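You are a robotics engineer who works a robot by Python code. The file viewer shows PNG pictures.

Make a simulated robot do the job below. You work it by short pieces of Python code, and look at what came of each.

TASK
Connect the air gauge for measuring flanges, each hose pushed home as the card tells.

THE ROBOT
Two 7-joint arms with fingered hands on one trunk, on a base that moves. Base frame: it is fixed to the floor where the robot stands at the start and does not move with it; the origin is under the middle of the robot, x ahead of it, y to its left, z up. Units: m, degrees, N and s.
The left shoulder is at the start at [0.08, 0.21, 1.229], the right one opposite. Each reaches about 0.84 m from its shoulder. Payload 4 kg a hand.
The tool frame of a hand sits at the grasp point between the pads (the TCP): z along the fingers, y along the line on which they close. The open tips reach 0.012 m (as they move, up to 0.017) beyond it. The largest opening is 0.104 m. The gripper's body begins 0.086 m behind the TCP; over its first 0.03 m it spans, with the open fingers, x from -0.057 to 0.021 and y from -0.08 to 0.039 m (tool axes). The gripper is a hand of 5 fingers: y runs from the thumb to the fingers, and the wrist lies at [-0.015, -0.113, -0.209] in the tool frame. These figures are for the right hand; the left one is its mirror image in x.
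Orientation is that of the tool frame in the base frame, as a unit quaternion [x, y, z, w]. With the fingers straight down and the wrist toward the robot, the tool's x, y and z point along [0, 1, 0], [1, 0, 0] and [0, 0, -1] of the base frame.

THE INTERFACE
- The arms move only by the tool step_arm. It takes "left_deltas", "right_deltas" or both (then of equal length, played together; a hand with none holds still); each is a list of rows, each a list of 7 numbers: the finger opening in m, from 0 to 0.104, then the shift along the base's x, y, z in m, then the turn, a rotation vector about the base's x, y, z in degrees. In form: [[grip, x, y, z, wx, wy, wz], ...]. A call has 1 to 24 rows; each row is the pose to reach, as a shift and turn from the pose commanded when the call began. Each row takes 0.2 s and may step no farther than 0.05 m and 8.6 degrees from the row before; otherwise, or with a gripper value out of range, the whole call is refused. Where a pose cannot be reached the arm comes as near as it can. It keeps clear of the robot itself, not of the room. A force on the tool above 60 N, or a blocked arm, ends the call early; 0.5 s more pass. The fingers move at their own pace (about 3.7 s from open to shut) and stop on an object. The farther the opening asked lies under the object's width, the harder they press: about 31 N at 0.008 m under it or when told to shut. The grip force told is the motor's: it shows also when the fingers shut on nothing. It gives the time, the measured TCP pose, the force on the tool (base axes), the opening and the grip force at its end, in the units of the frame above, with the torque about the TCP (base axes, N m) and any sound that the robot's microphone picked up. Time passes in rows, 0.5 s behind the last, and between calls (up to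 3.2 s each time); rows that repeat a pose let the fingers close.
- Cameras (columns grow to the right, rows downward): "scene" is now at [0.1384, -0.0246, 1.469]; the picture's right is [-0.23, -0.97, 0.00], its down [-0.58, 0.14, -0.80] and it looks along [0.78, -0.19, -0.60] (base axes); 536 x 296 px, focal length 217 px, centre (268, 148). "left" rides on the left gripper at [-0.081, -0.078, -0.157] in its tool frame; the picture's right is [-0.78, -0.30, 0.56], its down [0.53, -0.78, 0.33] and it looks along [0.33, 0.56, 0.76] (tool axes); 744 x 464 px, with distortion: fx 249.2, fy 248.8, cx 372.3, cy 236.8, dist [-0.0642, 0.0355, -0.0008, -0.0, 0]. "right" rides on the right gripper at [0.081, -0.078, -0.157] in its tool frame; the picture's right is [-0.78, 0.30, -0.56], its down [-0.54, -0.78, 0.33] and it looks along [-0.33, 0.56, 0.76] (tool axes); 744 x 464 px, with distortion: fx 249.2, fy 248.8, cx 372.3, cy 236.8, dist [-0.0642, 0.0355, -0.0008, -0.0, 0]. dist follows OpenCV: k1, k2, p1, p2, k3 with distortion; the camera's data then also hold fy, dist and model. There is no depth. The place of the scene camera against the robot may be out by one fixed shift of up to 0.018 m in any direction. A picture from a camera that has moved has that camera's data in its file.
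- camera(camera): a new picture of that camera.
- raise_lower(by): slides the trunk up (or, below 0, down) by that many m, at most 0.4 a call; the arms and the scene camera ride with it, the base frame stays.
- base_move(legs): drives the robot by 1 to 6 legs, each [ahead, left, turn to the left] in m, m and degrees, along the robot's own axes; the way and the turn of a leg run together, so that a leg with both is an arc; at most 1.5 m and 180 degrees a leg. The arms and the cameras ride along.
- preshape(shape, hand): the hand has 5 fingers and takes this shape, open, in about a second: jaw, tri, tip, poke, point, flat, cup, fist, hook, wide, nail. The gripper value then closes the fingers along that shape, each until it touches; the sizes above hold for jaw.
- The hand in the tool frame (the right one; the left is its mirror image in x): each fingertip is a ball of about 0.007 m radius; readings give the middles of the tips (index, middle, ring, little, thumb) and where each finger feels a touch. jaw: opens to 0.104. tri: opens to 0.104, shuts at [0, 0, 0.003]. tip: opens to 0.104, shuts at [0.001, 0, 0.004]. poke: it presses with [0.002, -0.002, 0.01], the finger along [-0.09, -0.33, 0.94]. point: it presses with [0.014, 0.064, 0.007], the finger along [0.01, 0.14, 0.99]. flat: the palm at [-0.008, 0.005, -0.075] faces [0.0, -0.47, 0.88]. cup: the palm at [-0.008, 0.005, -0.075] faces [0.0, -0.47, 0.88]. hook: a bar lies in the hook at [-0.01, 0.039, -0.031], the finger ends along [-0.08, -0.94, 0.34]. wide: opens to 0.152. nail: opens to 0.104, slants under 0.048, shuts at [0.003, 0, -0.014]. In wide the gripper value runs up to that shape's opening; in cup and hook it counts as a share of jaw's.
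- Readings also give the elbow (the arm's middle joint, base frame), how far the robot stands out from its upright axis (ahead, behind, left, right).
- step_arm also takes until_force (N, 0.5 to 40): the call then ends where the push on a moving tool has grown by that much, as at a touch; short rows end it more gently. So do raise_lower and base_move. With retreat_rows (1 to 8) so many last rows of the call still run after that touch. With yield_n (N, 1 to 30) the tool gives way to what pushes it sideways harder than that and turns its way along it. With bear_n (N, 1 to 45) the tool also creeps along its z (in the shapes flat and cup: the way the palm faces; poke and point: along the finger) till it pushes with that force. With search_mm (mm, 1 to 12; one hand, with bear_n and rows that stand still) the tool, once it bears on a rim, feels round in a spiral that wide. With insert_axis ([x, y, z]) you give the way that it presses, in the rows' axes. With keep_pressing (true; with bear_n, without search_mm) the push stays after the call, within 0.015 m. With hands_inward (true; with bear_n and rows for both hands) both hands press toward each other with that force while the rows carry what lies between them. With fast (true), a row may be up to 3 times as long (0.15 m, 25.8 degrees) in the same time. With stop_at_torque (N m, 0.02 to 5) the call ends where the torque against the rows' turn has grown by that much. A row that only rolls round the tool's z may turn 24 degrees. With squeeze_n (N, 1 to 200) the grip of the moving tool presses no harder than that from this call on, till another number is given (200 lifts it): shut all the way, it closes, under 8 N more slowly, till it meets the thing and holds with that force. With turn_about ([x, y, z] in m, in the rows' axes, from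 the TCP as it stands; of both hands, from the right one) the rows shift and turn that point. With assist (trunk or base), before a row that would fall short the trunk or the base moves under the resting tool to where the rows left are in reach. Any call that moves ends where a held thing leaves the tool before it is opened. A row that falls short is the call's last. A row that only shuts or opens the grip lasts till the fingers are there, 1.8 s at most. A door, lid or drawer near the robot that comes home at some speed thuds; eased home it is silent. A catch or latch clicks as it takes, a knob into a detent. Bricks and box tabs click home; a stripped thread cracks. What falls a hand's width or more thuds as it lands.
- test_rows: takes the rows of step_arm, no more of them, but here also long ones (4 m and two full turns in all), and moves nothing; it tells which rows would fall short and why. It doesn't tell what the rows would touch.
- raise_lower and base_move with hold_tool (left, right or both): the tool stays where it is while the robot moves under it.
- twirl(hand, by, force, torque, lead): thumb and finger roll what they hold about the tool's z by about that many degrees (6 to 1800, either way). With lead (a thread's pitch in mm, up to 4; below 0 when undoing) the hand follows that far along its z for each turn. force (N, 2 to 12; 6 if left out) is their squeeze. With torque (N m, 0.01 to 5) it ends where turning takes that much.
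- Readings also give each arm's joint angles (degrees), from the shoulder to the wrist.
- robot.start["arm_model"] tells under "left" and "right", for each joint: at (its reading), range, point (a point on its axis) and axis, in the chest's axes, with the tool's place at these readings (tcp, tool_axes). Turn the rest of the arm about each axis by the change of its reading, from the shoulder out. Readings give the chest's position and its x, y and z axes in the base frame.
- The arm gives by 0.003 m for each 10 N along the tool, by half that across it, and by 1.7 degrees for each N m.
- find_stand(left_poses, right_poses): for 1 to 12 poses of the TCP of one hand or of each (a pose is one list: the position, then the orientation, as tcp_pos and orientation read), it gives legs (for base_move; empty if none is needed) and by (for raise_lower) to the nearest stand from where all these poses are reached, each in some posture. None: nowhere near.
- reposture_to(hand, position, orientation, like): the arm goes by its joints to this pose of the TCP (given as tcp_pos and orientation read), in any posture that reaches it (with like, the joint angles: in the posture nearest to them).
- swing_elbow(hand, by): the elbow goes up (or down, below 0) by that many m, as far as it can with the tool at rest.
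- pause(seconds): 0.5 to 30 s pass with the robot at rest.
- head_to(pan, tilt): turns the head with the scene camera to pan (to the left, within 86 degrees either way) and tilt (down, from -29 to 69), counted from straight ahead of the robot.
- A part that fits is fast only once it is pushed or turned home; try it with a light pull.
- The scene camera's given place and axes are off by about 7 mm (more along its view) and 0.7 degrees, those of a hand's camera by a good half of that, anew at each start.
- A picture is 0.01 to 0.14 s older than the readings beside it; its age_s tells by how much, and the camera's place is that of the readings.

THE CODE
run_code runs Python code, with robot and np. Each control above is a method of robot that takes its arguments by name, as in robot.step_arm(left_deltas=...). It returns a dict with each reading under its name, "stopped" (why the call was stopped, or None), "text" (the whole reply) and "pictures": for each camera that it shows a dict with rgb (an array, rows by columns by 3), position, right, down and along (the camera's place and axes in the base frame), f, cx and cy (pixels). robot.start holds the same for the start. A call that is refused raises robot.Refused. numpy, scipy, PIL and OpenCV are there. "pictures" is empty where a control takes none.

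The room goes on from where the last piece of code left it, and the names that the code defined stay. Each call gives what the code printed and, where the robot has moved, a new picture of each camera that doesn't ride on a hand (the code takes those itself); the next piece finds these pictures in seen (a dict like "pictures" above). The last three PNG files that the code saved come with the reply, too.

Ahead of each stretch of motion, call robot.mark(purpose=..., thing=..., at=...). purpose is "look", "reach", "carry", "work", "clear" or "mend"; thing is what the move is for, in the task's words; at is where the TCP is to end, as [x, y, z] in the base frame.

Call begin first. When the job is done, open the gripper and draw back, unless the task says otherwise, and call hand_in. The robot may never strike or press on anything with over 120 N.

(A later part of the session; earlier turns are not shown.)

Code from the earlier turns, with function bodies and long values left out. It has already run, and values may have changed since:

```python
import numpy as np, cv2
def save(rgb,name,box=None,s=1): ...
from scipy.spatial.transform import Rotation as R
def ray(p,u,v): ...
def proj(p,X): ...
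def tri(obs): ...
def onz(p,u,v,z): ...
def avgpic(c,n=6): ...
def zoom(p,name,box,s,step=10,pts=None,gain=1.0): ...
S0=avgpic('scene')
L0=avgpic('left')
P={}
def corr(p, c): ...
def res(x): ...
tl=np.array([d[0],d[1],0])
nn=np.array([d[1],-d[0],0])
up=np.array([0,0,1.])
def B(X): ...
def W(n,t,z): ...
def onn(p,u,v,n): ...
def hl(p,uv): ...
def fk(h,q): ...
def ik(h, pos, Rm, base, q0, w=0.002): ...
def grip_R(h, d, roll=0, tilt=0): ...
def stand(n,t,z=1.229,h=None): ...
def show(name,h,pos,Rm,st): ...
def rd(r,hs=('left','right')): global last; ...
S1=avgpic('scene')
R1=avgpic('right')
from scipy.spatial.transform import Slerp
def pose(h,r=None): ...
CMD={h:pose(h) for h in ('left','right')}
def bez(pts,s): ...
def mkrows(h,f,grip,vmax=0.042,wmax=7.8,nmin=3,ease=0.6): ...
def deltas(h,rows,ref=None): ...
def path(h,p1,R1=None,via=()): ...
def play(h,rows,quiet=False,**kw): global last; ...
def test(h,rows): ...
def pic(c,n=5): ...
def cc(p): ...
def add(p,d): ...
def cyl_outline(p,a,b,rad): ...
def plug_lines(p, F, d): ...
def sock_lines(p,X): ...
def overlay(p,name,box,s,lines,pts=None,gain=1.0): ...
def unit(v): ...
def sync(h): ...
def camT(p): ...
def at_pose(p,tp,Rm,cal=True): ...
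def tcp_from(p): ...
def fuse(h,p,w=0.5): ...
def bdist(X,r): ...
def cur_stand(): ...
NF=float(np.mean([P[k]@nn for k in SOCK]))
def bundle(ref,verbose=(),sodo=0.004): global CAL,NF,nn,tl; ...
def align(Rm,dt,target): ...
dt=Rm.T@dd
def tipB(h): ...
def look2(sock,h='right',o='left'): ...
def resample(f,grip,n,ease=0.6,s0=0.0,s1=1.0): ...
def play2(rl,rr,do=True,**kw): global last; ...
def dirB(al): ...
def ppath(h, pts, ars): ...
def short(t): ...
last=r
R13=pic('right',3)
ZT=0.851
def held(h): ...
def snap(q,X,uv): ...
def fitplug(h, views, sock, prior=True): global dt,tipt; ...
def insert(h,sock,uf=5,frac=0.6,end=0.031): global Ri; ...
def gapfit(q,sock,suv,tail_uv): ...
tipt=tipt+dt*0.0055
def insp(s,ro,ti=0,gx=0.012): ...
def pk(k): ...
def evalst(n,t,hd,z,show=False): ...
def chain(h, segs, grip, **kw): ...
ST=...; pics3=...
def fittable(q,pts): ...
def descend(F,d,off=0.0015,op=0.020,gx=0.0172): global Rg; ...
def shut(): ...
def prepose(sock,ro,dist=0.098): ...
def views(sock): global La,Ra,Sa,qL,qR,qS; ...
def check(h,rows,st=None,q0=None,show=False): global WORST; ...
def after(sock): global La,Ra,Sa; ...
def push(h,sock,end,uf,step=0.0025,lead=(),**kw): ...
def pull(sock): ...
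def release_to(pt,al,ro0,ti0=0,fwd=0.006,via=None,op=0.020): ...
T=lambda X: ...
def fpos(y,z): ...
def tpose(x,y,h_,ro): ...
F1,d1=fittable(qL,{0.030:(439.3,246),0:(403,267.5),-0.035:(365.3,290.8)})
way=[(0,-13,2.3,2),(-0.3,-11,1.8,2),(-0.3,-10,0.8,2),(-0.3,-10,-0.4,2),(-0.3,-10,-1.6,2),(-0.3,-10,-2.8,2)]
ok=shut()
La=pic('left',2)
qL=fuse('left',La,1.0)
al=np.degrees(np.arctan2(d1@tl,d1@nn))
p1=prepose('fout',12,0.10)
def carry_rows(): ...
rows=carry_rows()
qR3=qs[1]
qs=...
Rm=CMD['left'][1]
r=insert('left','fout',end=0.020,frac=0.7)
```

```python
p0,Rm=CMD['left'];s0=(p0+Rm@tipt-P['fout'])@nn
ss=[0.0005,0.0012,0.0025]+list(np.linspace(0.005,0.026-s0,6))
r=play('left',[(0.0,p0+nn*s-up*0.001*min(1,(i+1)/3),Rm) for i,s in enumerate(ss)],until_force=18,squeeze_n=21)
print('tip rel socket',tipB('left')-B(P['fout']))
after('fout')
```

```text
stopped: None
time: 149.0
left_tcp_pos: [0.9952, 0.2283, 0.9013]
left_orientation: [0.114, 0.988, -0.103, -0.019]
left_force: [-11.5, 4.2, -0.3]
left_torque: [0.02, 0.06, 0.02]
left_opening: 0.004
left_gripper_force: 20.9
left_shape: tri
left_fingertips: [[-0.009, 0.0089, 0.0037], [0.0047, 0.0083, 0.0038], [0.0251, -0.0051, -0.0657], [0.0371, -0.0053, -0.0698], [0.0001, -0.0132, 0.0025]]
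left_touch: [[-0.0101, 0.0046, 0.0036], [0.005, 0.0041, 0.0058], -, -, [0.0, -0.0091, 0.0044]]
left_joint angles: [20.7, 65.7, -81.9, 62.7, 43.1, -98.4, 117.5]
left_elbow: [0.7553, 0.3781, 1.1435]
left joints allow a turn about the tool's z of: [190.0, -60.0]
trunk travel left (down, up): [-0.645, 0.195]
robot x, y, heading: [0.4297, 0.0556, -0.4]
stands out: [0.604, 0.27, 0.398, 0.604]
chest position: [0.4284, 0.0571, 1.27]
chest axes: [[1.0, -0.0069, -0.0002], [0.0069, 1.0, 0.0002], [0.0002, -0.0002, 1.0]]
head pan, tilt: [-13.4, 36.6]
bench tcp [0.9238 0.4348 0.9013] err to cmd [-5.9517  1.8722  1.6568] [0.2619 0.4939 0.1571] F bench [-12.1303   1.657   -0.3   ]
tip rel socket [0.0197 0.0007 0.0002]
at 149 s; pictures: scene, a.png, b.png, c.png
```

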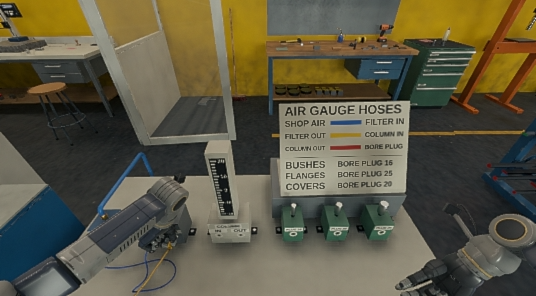

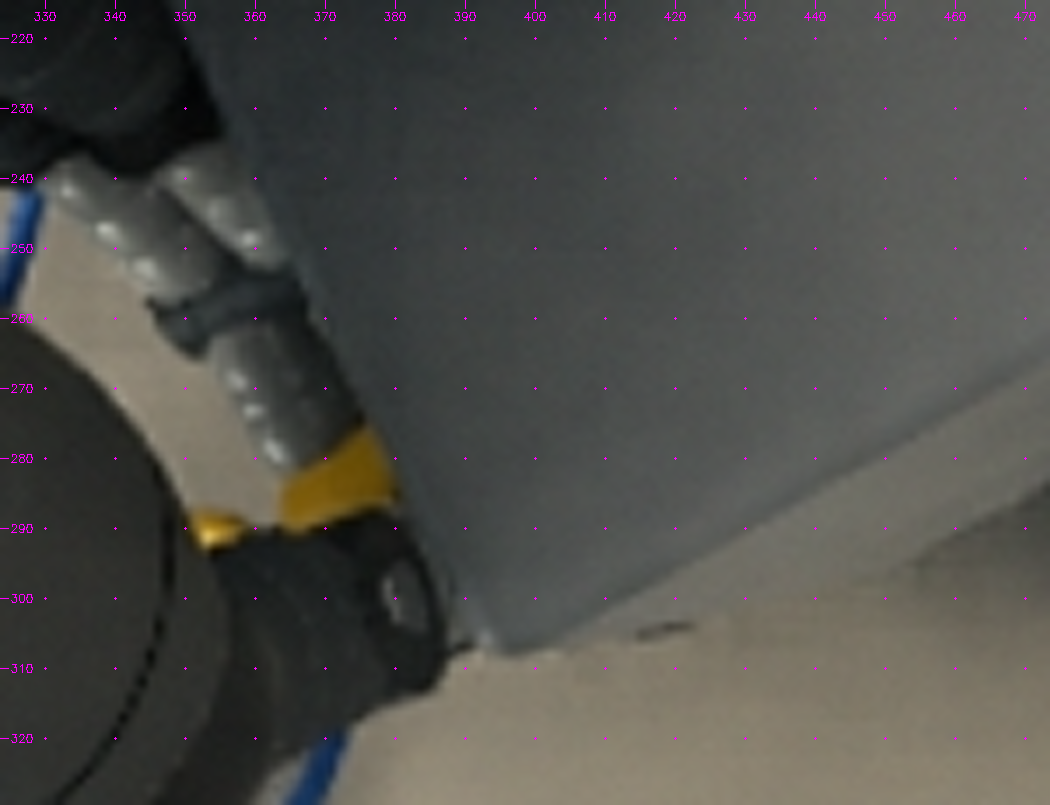

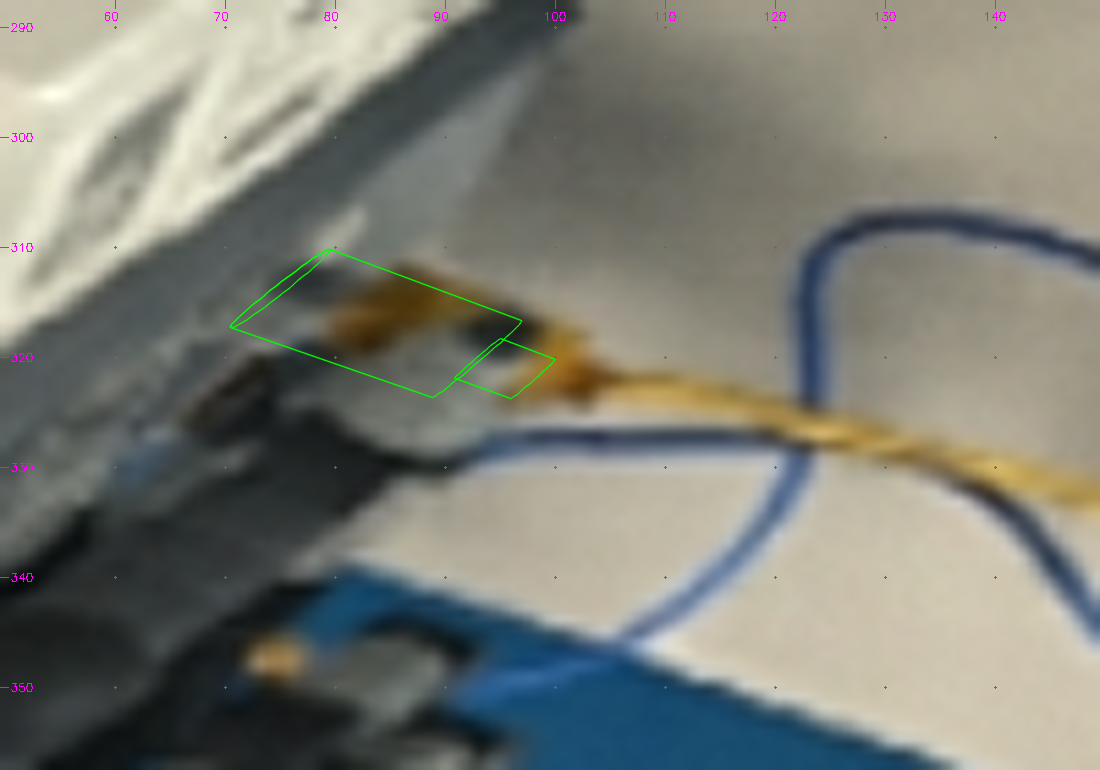

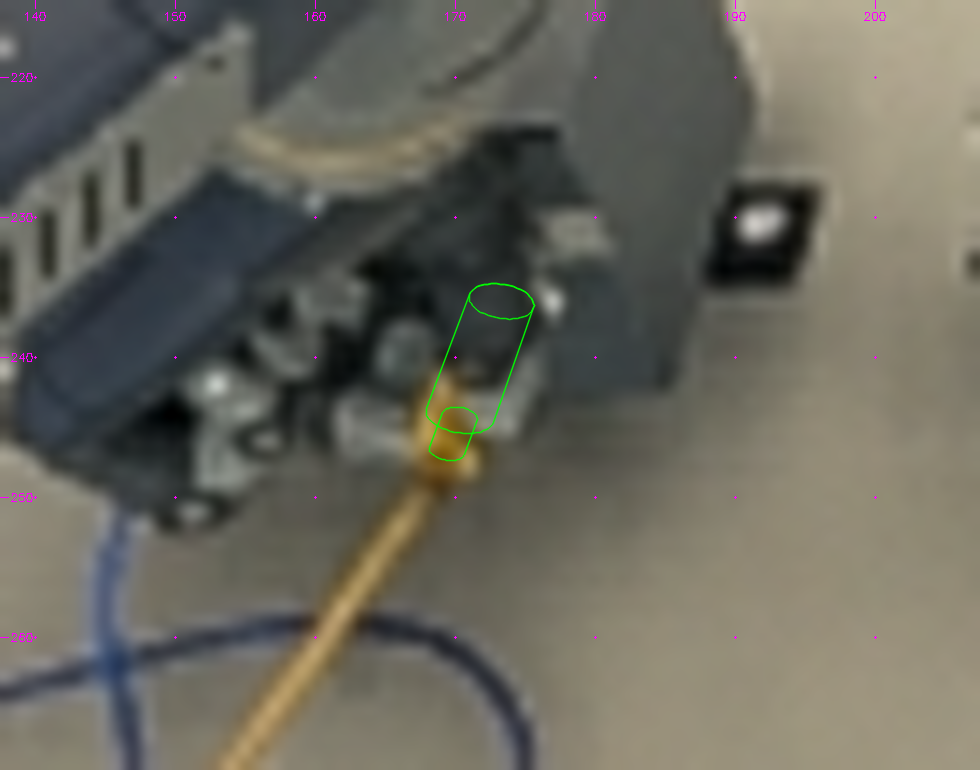

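```python
def regrip_push(sock,depth,ro,ti=10,gx=0.0225):
    global tipt,dt
    p0,Rm=CMD['left'];ax=p0+Rm@(tipt-dt*abs(tipt[0]));ax=ax+nn*((NF-(0.030-depth)-gx)-ax@nn)
    R2_=grip_R('left',nn,ro,ti);pb=ax-R2_@np.array([0,-0.0012,0.0035])
    sl=Slerp([0,1],R.from_matrix([Rm,R2_]));pr=p0-nn*0.0065
    rows=[(0.018,p0-nn*0.005,Rm),(0.018,p0-nn*0.006,Rm),(0.018,pr,Rm)]+[(0.018,pr+(pb-pr)*s,sl(s).as_matrix()) for s in (0.25,0.7,1)]+[(0.018,pb,R2_),(0.0,pb,R2_),(0.0,pb,R2_)]
    fin=[(0,pb+nn*(0.030-depth+s),R2_) for s in (0.006,0.013)]
    check('left',fin[:1]);t=test('left',rows+fin);assert 'every row' in t['text']
    r=play('left',rows,squeeze_n=20,quiet=True);print(r['stopped'],r['left_opening'],r['left_gripper_force'],r.get('left_touch'))
    dt=R2_.T@nn;tipt=R2_.T@(ax+nn*(gx+0.030)-pb)
    if r['stopped'] or not held('left'):return r
    return push('left',sock,0.043,22,lead=(0.001,))
r=regrip_push('fout',0.020,12)
after('fout')
```

```text
{'cam': (0.031, 'reg', 0), 'wrist': (0.027, 'reg', 0), 'palm': (0.02, 'reg', 0), 'knuckle': (0.005, 'reg', 0), 'pip': (0.002, 'filter', 0)} q [ 24.  62. -83.  70.  36. -93. 127.] 0.0
11 rows; every row is in reach
left fingertips at the last pose, as now bent (base frame): [[1.023, 0.229, 0.894], [1.009, 0.23, 0.892], [0.978, 0.238, 0.959], [0.966, 0.241, 0.961], [1.01, 0.209, 0.898]]
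bench tcp [0.9195 0.4325 0.9001] err to cmd [ 0.2792 -0.9565  2.3817] [ 0.0207  0.3318 -0.1597] F bench [-2.1583  0.0417  0.1   ]
None 0.0075 14.1 [[-0.0091, 0.0073, 0.0037], [0.0046, 0.0058, 0.0041], None, None, [0.0008, -0.0071, 0.0034]]
stopped: stopped in row 10 (left hand): the force on the tool changed by as much as was asked; the commanded pose now lies on the row's line, as far along as the tool got
time: 155.2
left_tcp_pos: [1.0006, 0.2248, 0.8989]
left_orientation: [0.093, 0.987, -0.112, 0.067]
left_force: [-8.8, 3.2, 3.3]
left_torque: [0.04, 0.02, 0.09]
left_opening: 0.0072
left_gripper_force: 19.8
left_shape: tri
left_fingertips: [[-0.0071, 0.01, 0.0041], [0.0112, 0.0091, 0.0029], [0.0251, -0.004, -0.065], [0.0379, -0.0057, -0.0707], [0.0034, -0.0114, 0.0033]]
left_touch: [[-0.0072, 0.0063, 0.0043], [0.0084, 0.0053, 0.0037], -, -, [0.0025, -0.0057, 0.004]]
left_joint angles: [25.1, 62.4, -83.1, 71.0, 36.7, -94.9, 127.0]
left_elbow: [0.7414, 0.3923, 1.1304]
left joints allow a turn about the tool's z of: [230.0, -90.0]
trunk travel left (down, up): [-0.645, 0.195]
robot x, y, heading: [0.4301, 0.0555, -0.4]
stands out: [0.595, 0.27, 0.414, 0.605]
chest position: [0.4284, 0.0546, 1.2698]
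chest axes: [[1.0, -0.0076, 0.0002], [0.0076, 1.0, 0.0006], [-0.0002, -0.0006, 1.0]]
head pan, tilt: [-13.4, 36.6]
heard: snap
stopped in row 10 (left hand): the force on the tool changed by as much as was asked; the commanded pose now lies on the row's line, as far along as the tool got
bench tcp [0.9299 0.4326 0.8989] err to cmd [0. 0. 0.] [0. 0. 0.] F bench [-9.2794  1.2543  3.3   ]
tip rel socket [ 0.0307 -0.0009 -0.0009]
at 155 s; pictures: scene, a.png, b.png, c.png
```

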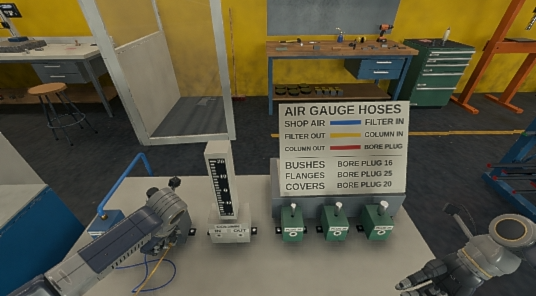

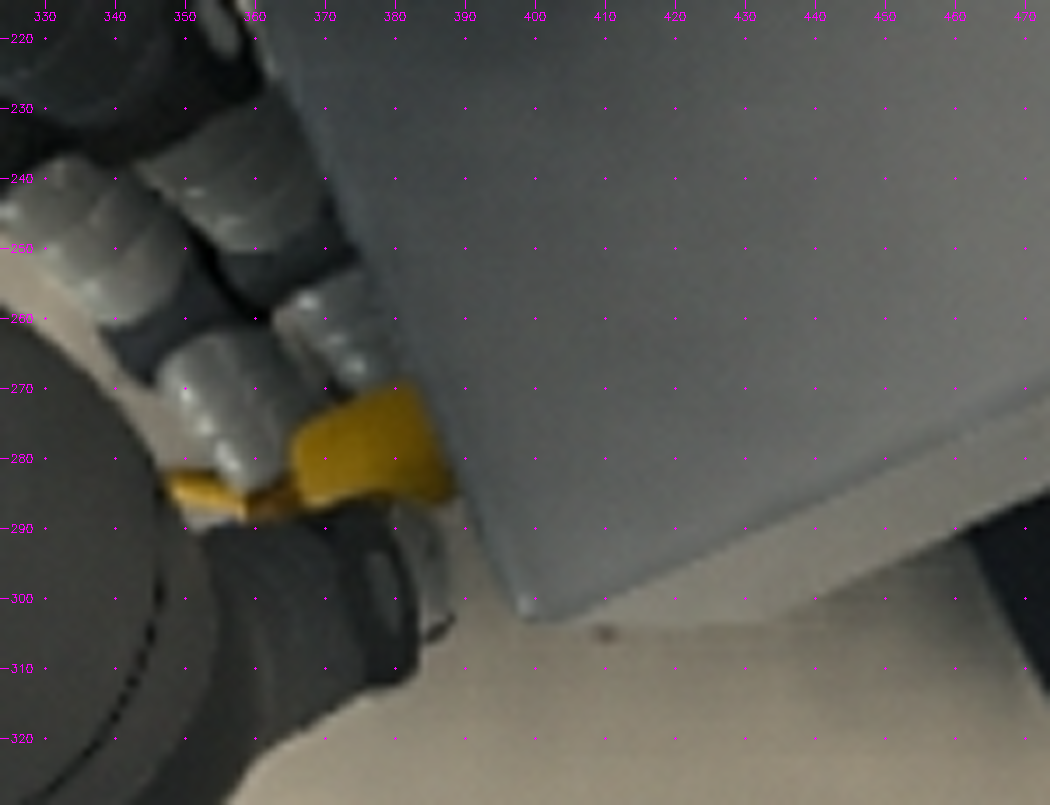

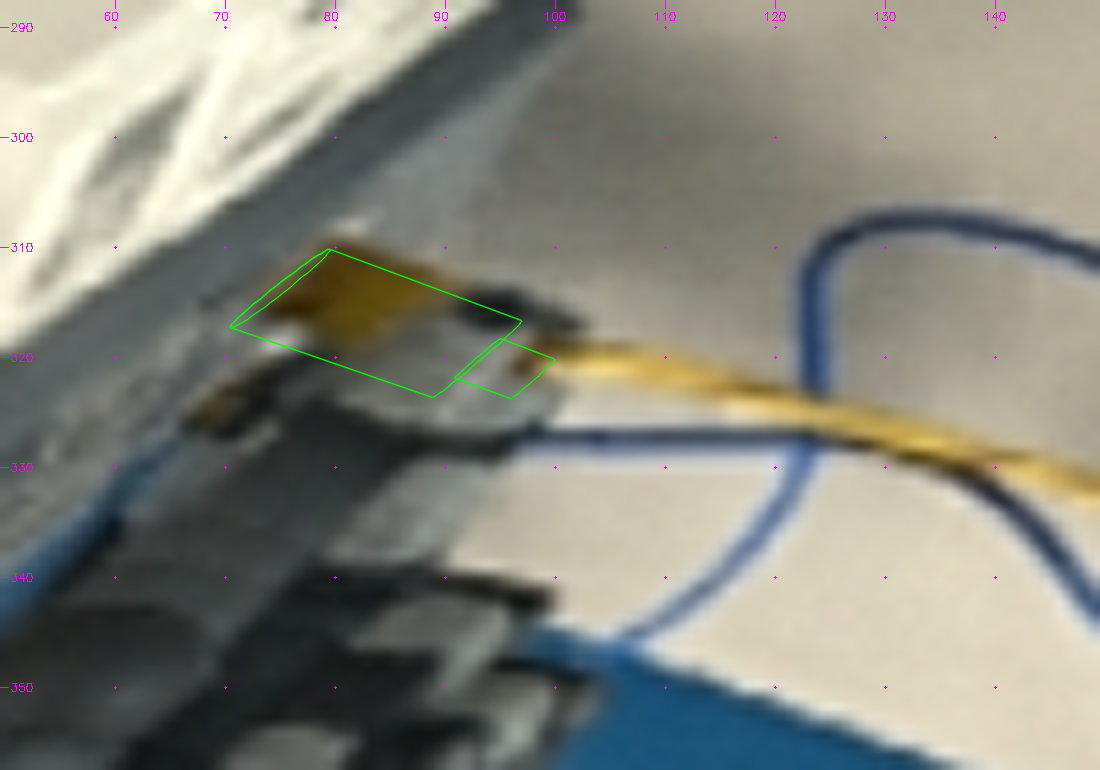

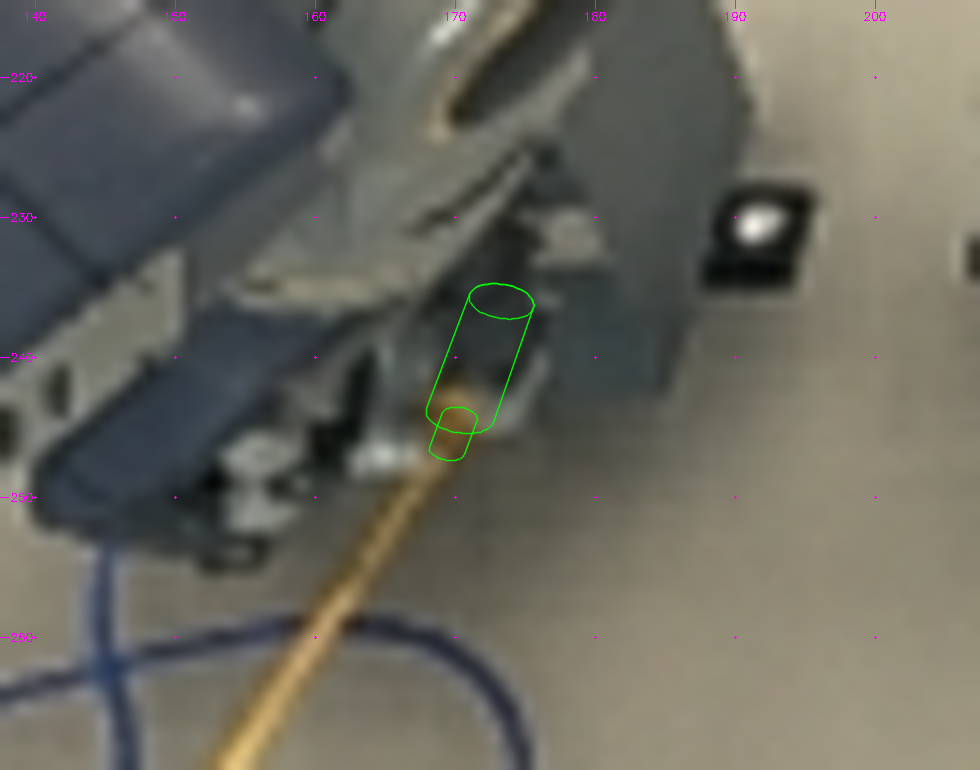

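```python
rd(last)
print(B(CMD['left'][0]))
```

```text
stopped: stopped in row 10 (left hand): the force on the tool changed by as much as was asked; the commanded pose now lies on the row's line, as far along as the tool got
time: 155.2
left_tcp_pos: [1.0006, 0.2248, 0.8989]
left_orientation: [0.093, 0.987, -0.112, 0.067]
left_force: [-8.8, 3.2, 3.3]
left_torque: [0.04, 0.02, 0.09]
left_opening: 0.0072
left_gripper_force: 19.8
left_shape: tri
left_fingertips: [[-0.0071, 0.01, 0.0041], [0.0112, 0.0091, 0.0029], [0.0251, -0.004, -0.065], [0.0379, -0.0057, -0.0707], [0.0034, -0.0114, 0.0033]]
left_touch: [[-0.0072, 0.0063, 0.0043], [0.0084, 0.0053, 0.0037], -, -, [0.0025, -0.0057, 0.004]]
left_joint angles: [25.1, 62.4, -83.1, 71.0, 36.7, -94.9, 127.0]
left_elbow: [0.7414, 0.3923, 1.1304]
right_tcp_pos: [0.7126, -0.3291, 0.9721]
right_orientation: [0.808, -0.014, 0.011, -0.588]
right_force: [0.4, 0.6, 0.7]
right_torque: [-0.01, 0.0, 0.02]
right_opening: 0.0299
right_gripper_force: 0.0
right_shape: tri
right_fingertips: [[0.0095, 0.022, 0.0041], [-0.0088, 0.0214, 0.0038], [-0.0247, -0.007, -0.0543], [-0.0374, -0.0076, -0.0622], [-0.0013, -0.0232, 0.0022]]
right_joint angles: [106.0, 77.3, -103.0, 87.5, 111.5, -86.9, 71.1]
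right_elbow: [0.4032, -0.4266, 1.2071]
left joints allow a turn about the tool's z of: [230.0, -90.0]
trunk travel left (down, up): [-0.645, 0.195]
robot x, y, heading: [0.4301, 0.0555, -0.4]
stands out: [0.595, 0.27, 0.414, 0.605]
chest position: [0.4284, 0.0546, 1.2698]
chest axes: [[1.0, -0.0076, 0.0002], [0.0076, 1.0, 0.0006], [-0.0002, -0.0006, 1.0]]
head pan, tilt: [-13.4, 36.6]
heard: snap
stopped in row 10 (left hand): the force on the tool changed by as much as was asked; the commanded pose now lies on the row's line, as far along as the tool got
[0.9299 0.4333 0.8977]
at 155 s; pictures: none, as the robot has not moved
```

```python
La,Ra,Sa=pics3(2)
save(La,'a.png');save(Ra,'b.png');save(Sa,'c.png')
```

```text
Traceback (most recent call last):
  File "code71", line 3, in <module>
    save(La,'a.png');save(Ra,'b.png');save(Sa,'c.png')
    ~~~~^^^^^^^^^^^^
  File "code1", line 8, in save
    a=np.asarray(rgb).astype(np.uint8)
TypeError: int() argument must be a string, a bytes-like object or a real number, not 'dict'
at 155 s; pictures: none, as the robot has not moved
```

```python
overlay(La,'a.png',(0,0,744,464),2,[],gain=1.2);overlay(Ra,'b.png',(0,0,744,464),2,[],gain=1.3);overlay(Sa,'c.png',(0,0,536,296),3,[])
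```

```text
at 155 s; pictures: a.png, b.png, c.png
```

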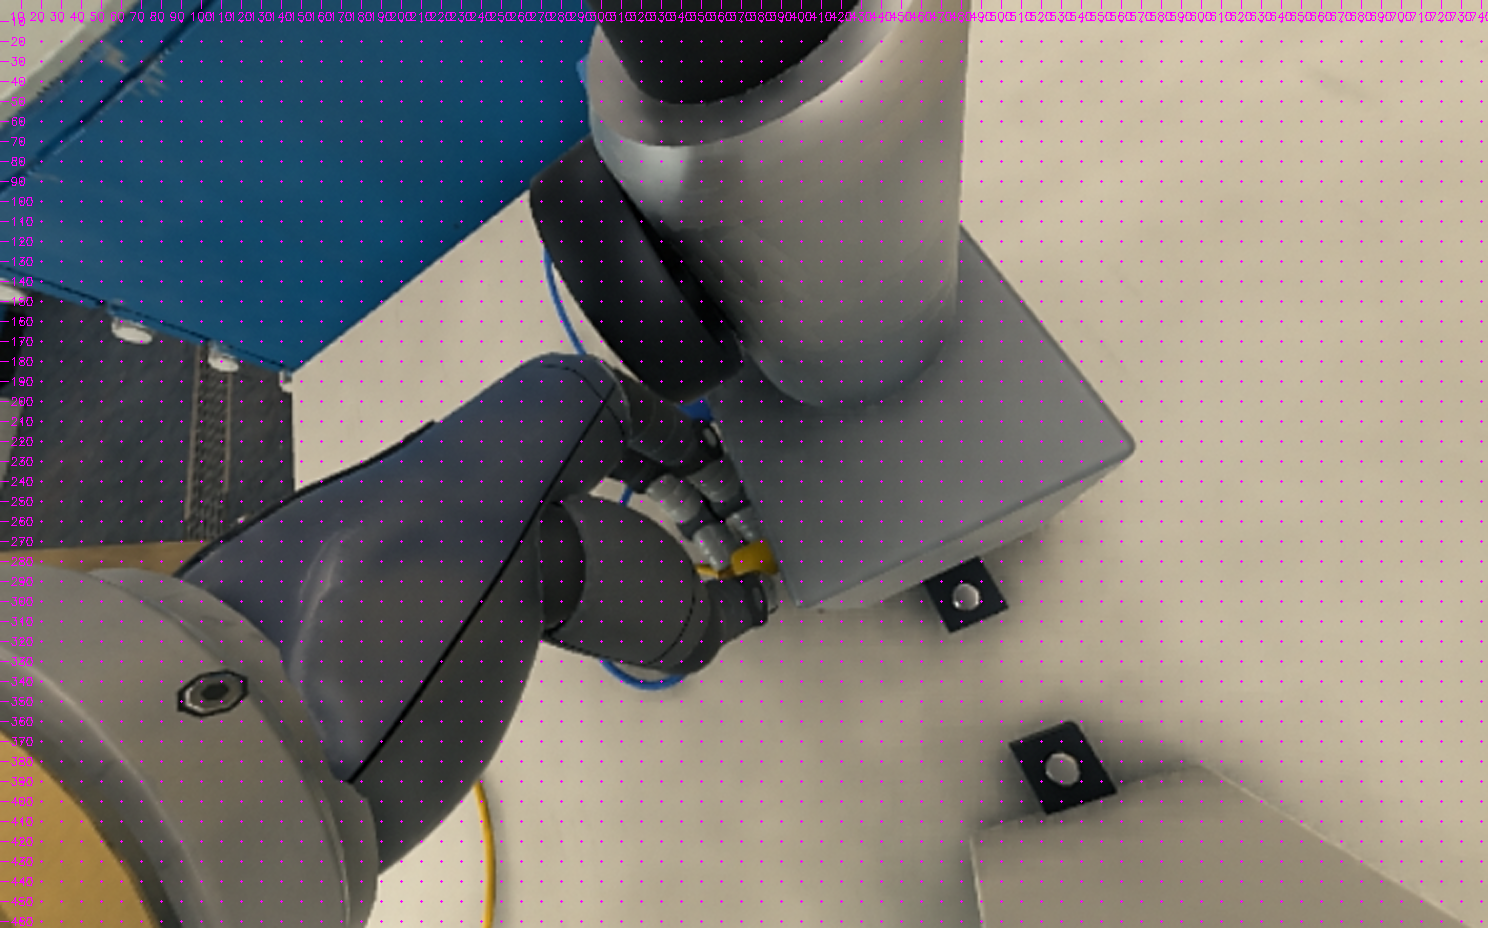

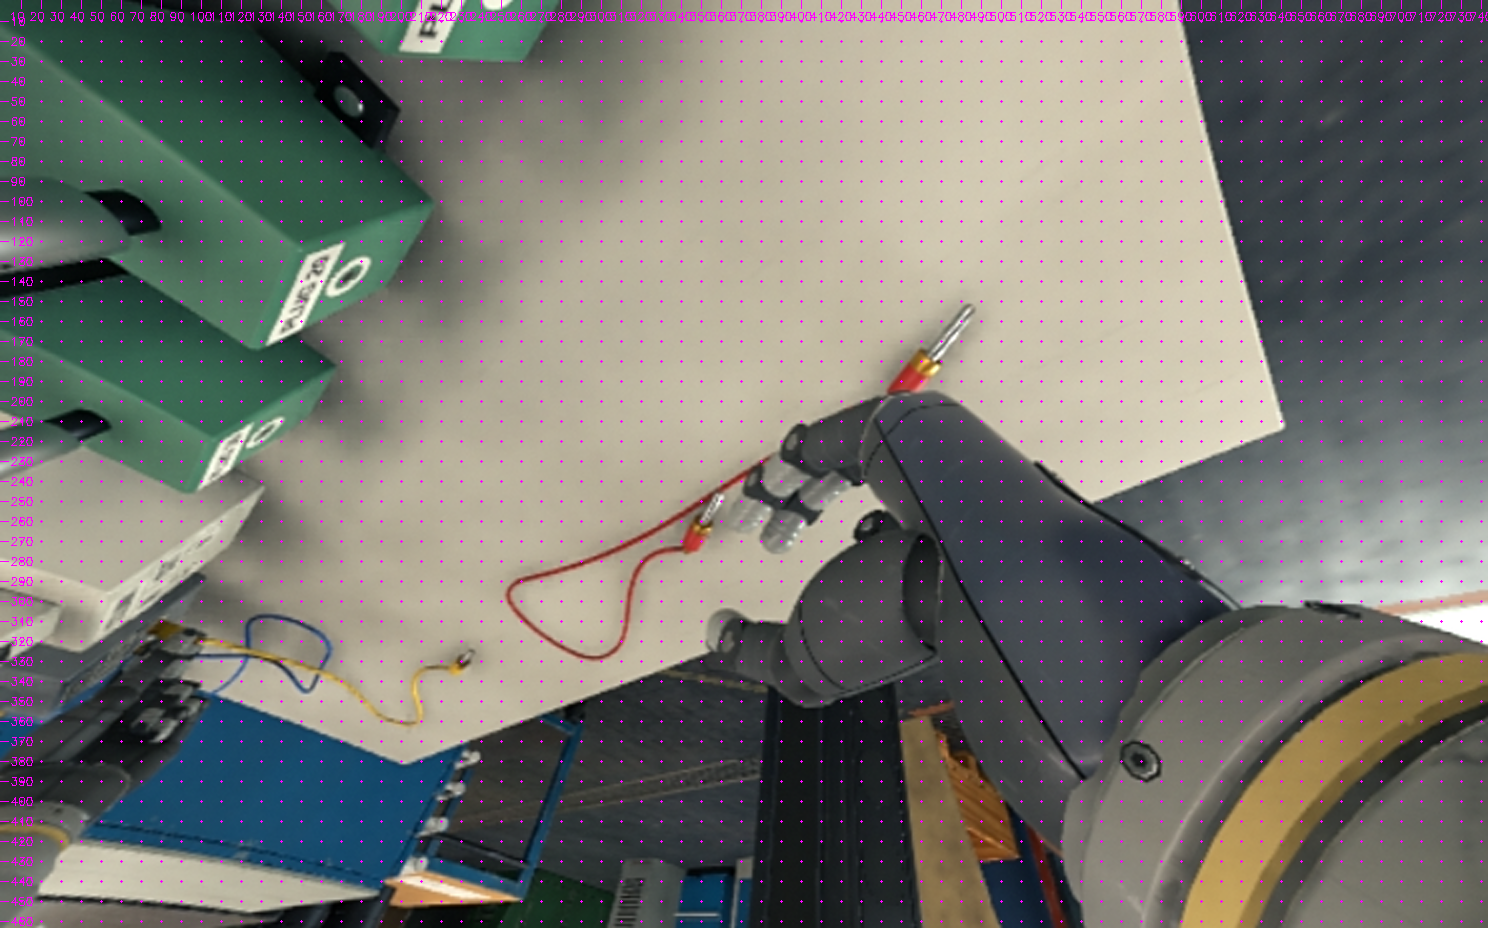

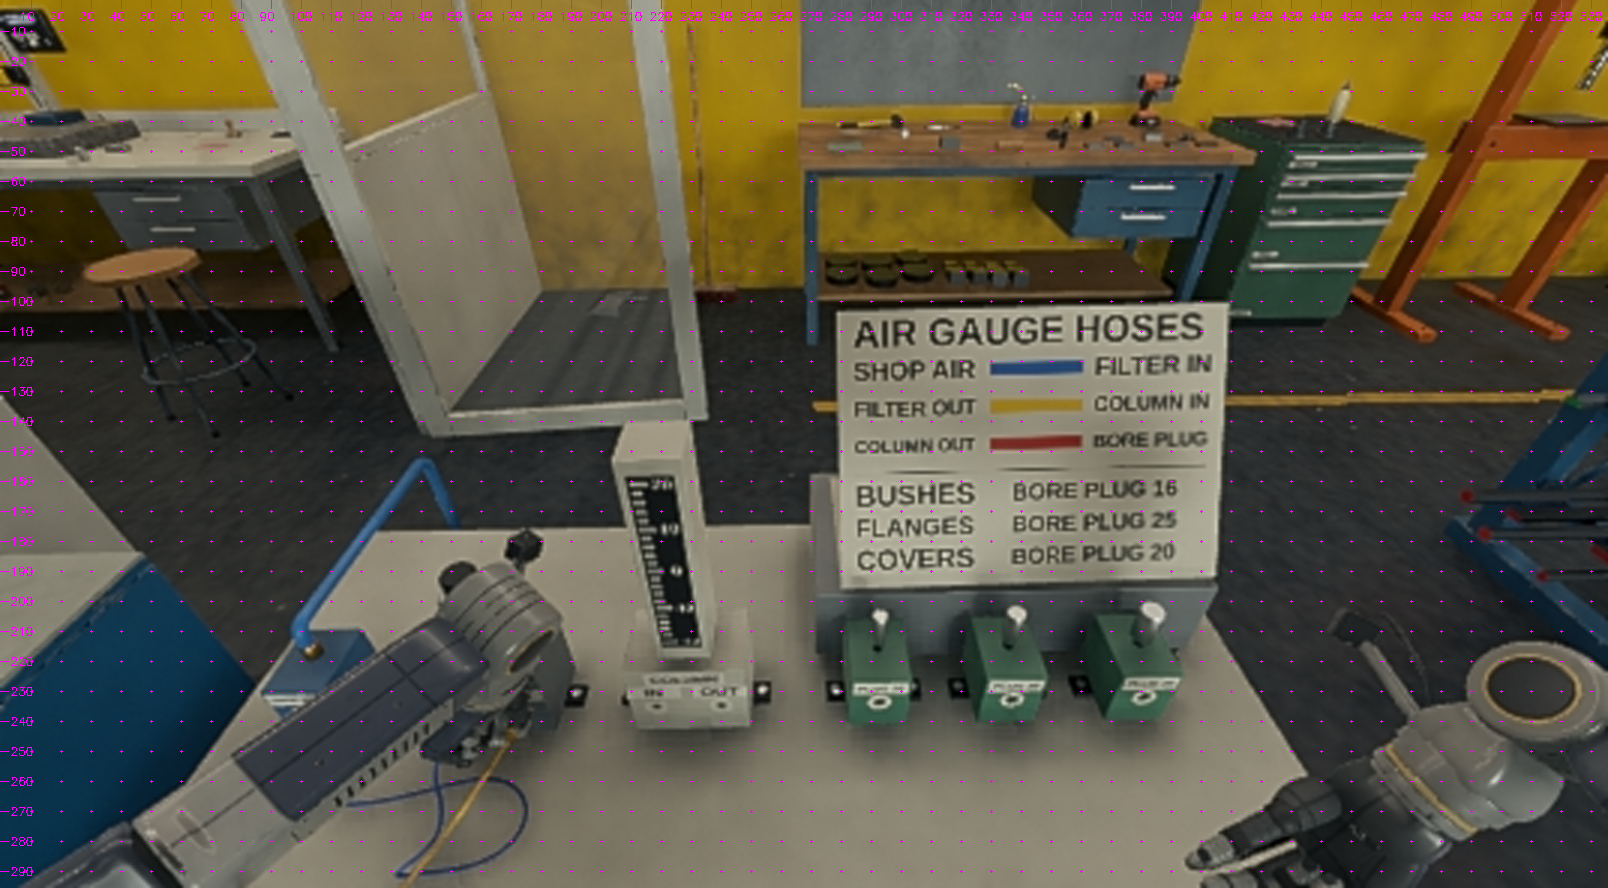

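```python
overlay(Ra,'d.png',(195,310,255,350),18,[],gain=1.3)
print(B(onz(qR3,235,326,ZT+.007)),B(onz(qR3,231,330,ZT+.007)),B(onz(qR3,227,335,ZT+.007)))
p0,Rm=CMD['left']
robot.mark(purpose='work',thing='yellow hose plug in FILTER OUT (light pull check)',at=(p0-nn*0.008).tolist())
r=play('left',[(0.0,p0-nn*0.008*s,Rm) for s in (0.3,0.6,0.85,1,1)],squeeze_n=14,quiet=True)
print(r['stopped'],[l for l in r['text'].split('\n') if 'heard' in l or 'mean' in l],r['left_touch'])
La,Ra,Sa=pics3(1)
overlay(La,'a.png',(324,215,474,330),7,[],gain=1.3)
overlay(Ra,'b.png',(55,290,135,345),12,[],gain=1.5)
overlay(Ra,'d.png',(195,310,255,350),18,[],gain=1.3)
```

```text
[0.729 0.262 0.858] [0.7252 0.2877 0.858 ] [0.7189 0.3195 0.858 ]
bench tcp [0.927  0.4325 0.9004] err to cmd [ 4.8512 -1.8625  2.6817] [-0.0237 -0.1202 -0.108 ] F bench [2.0945 0.2514 1.5   ]
None [] [[-0.0085, 0.0068, 0.0051], [0.0064, 0.0058, 0.0043], None, None, [0.0012, -0.0068, 0.0031]]
at 156 s; pictures: scene, a.png, b.png, d.png
```

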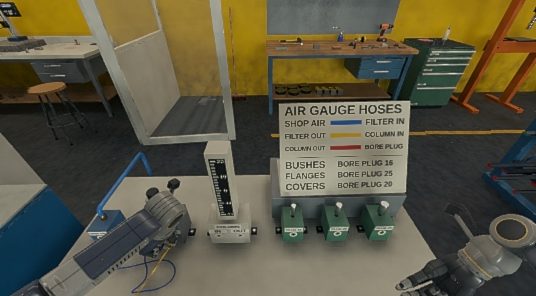

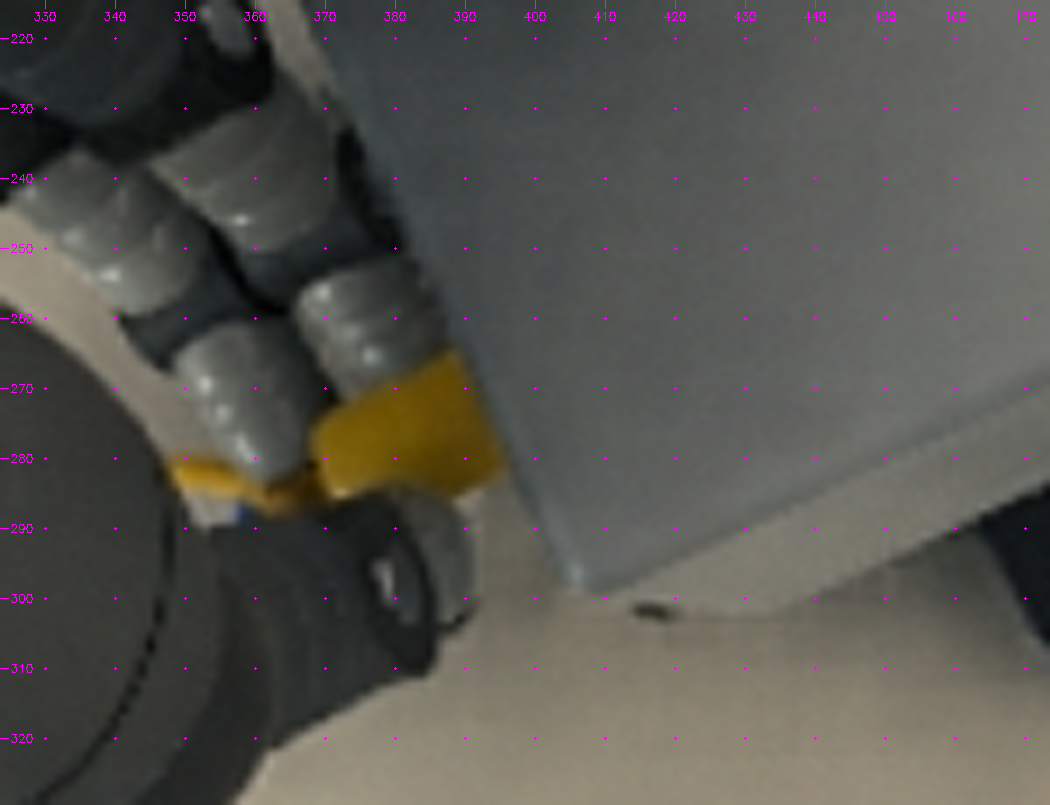

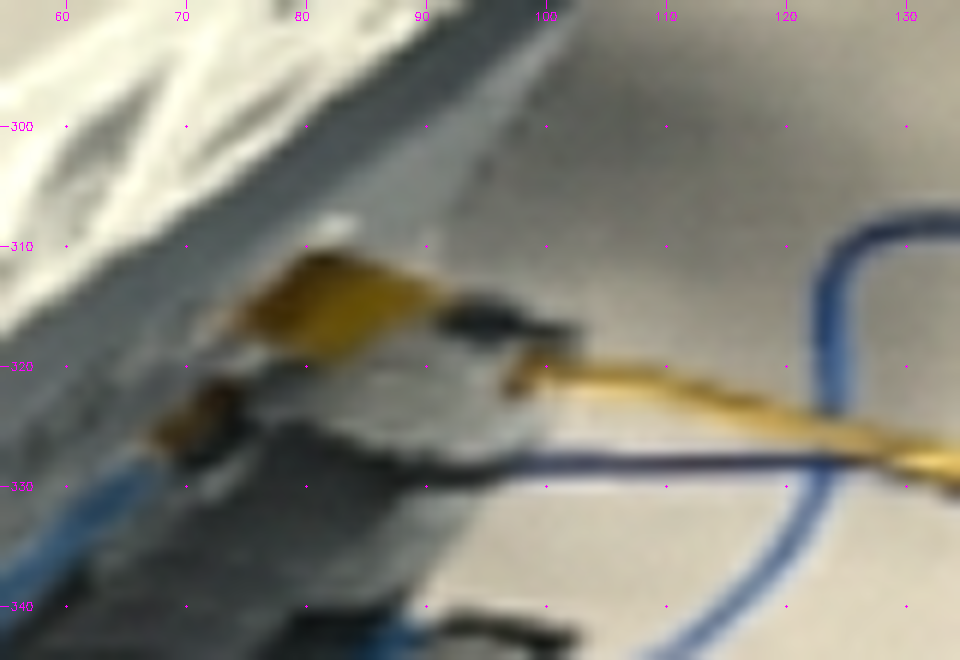

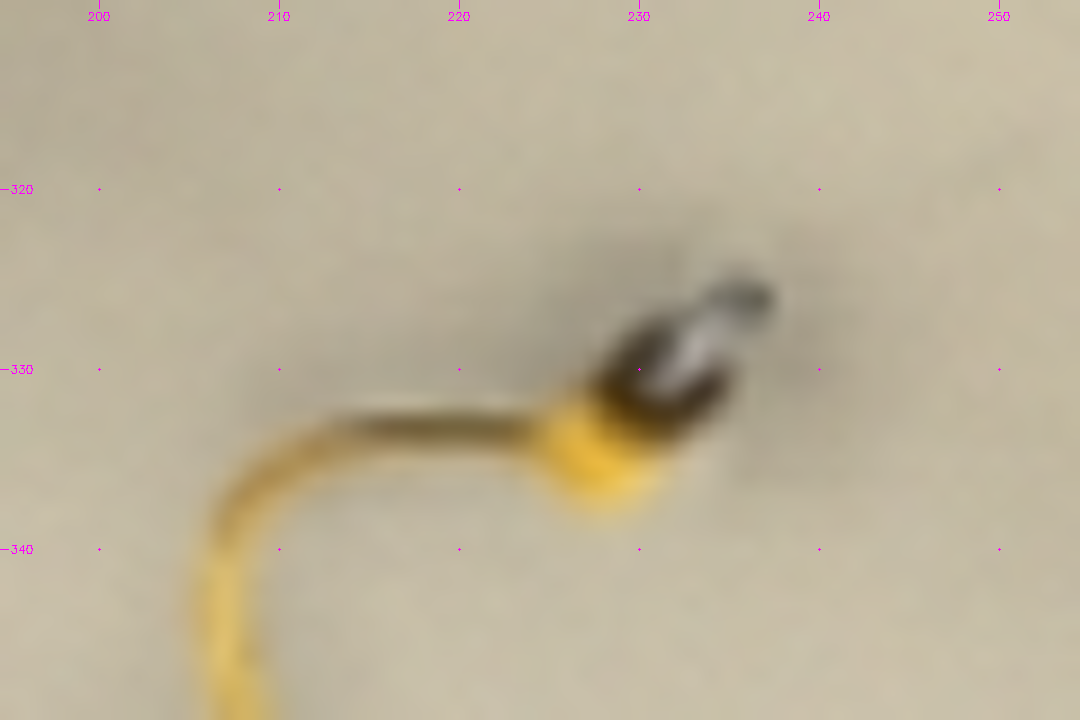

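```python
p0,Rm=CMD['left']
robot.mark(purpose='work',thing='yellow hose plug in FILTER OUT (light pull check)',at=(p0-nn*0.003).tolist())
r=play('left',[(0.0,p0-nn*0.003*s,Rm) for s in (0.6,1,1)],quiet=True)
print(r['stopped'],[l for l in r['text'].split('\n') if 'heard' in l or 'mean' in l],r['left_touch'],r['left_opening'])
La,Ra,Sa=pics3(2)
overlay(La,'a.png',(324,215,474,330),7,[],gain=1.3)
overlay(Ra,'b.png',(55,290,135,345),12,[],gain=1.5)
Fy,dy=fittable(qR3,{0.030:(236,326),0:(231.7,330),-0.025:(227.5,334.7)})
al=np.degrees(np.arctan2(dy@tl,dy@nn))
hp=Fy-dy*0.0172;hp[2]=0.91
rows=release_to(hp,al,12,ti0=10,fwd=0.006)
check('left',rows);print(test('left',rows)['text']);print(len(rows))
for g,p,Rm in rows:print(B(p))
```

```text
bench tcp [0.9269 0.4325 0.8996] err to cmd [ 7.6826 -2.5008  1.8817] [-0.0459 -0.3461 -0.0821] F bench [6.3346 0.049  0.3   ]
None [] [[-0.0088, 0.0071, 0.0052], [0.0067, 0.0052, 0.0036], None, None, [0.0, -0.0059, 0.0043]] 0.0063
F [0.7234 0.2892 0.858 ] alpha -81.2 res [-0.2  3.3 -3. ]
{'cam': (0.031, 'reg', 1), 'wrist': (0.035, 'reg', 0), 'palm': (0.029, 'reg', 0), 'knuckle': (0.015, 'reg', 0), 'pip': (0.012, 'filter', 0)} q [  42.   66. -123.  127.   16.  -83.   96.] 0.0
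20 rows; every row is in reach
left fingertips at the last pose, as now bent (base frame): [[0.784, 0.135, 0.907], [0.782, 0.152, 0.907], [0.772, 0.169, 0.976], [0.771, 0.181, 0.982], [0.762, 0.145, 0.908]]
every row is in reach
left fingertips at the last pose, as now bent (base frame): [[0.784, 0.135, 0.907], [0.782, 0.152, 0.907], [0.772, 0.169, 0.976], [0.771, 0.181, 0.982], [0.762, 0.145, 0.908]]
20
[0.9249 0.4333 0.8977]
[0.9249 0.4333 0.8977]
[0.9218 0.4346 0.9035]
[0.9137 0.437  0.9151]
[0.902  0.4376 0.9237]
[0.889  0.438  0.9325]
[0.875  0.4381 0.9408]
[0.8603 0.4377 0.9483]
[0.8453 0.4364 0.9545]
[0.8302 0.4339 0.9591]
[0.8152 0.4297 0.9619]
[0.8008 0.4237 0.9626]
[0.787  0.4156 0.9613]
[0.774  0.4051 0.958 ]
[0.7621 0.3924 0.9528]
[0.7514 0.3775 0.946 ]
[0.7419 0.3608 0.9378]
[0.7336 0.3429 0.9288]
[0.7266 0.3244 0.9193]
[0.7208 0.3062 0.91  ]
at 157 s; pictures: scene, a.png, b.png
```

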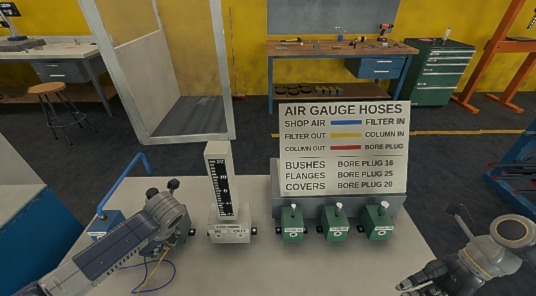

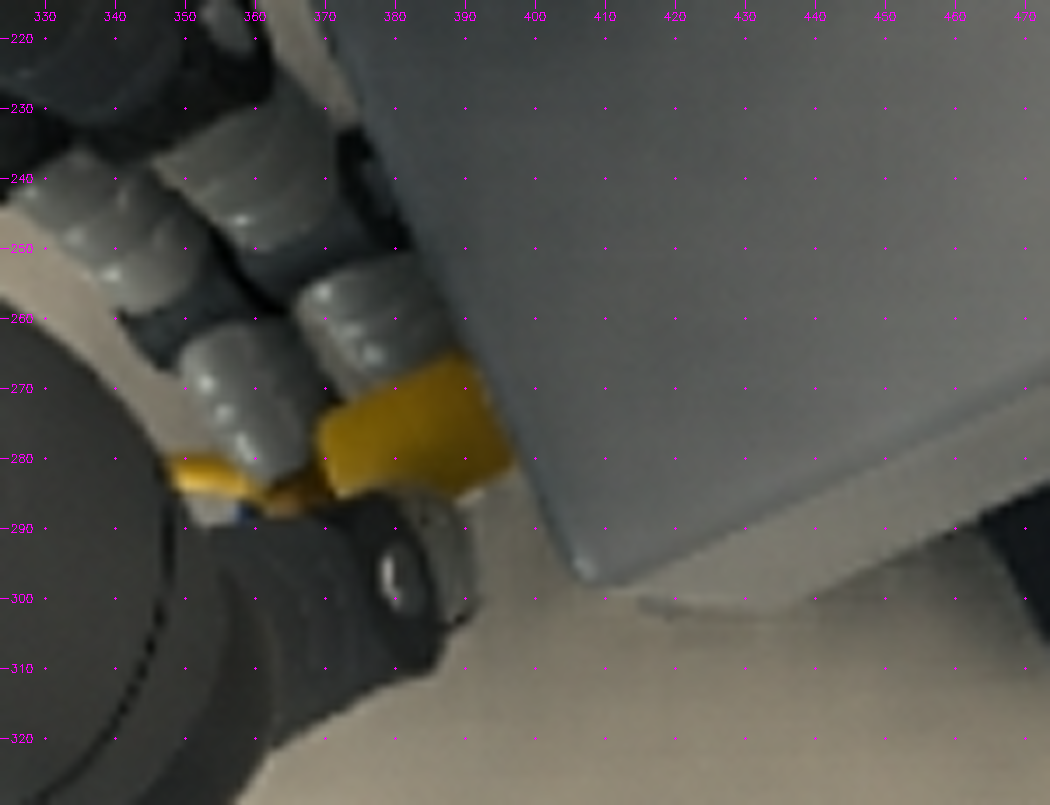

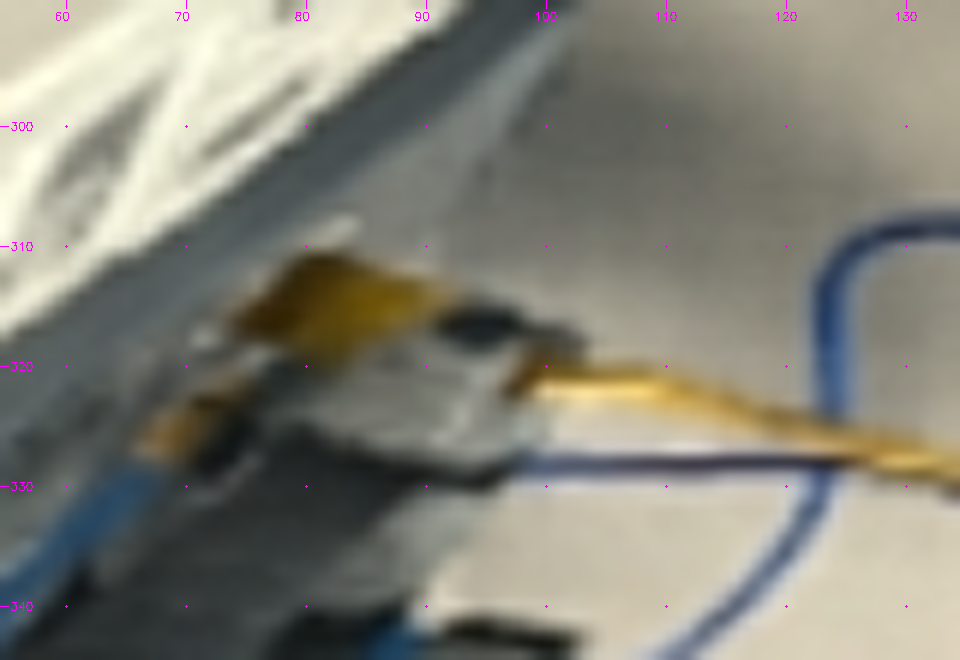

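```python
robot.mark(purpose='clear',thing='yellow hose plug in FILTER OUT',at=rows[3][1].tolist())
r=play('left',rows[:4],squeeze_n=12,quiet=True);print(r['stopped'],r['left_opening'],r.get('left_touch'))
if not r['stopped']:
    robot.mark(purpose='reach',thing='free end of the yellow hose',at=[hp[0],hp[1],0.862])
    r=play('left',rows[4:],quiet=True);print(r['stopped'],[l for l in r['text'].split('\n') if 'heard' in l])
La,Ra,Sa=pics3(2);qL=fuse('left',La,0.8)
overlay(La,'a.png',(310,230,460,340),8,plug_lines(qL,Fy,dy),gain=1.1)
save(La['rgb'],'b.png',s=1.6);save(Sa['rgb'],'c.png',(60,150,300,296),5)
```

```text
bench tcp [0.9168 0.4369 0.9165] err to cmd [ 3.0067 -0.7926  1.4426] [-0.0126 -0.0073 -0.1209] F bench [-0.4633  0.7179  0.4   ]
None 0.0243 None
bench tcp [0.7236 0.3033 0.9117] err to cmd [ 2.1424 -3.4365  1.7   ] [-0.0582 -0.0534  0.2912] F bench [-0.0512  0.7052  0.2   ]
None []
at 162 s; pictures: scene, a.png, b.png, c.png
```

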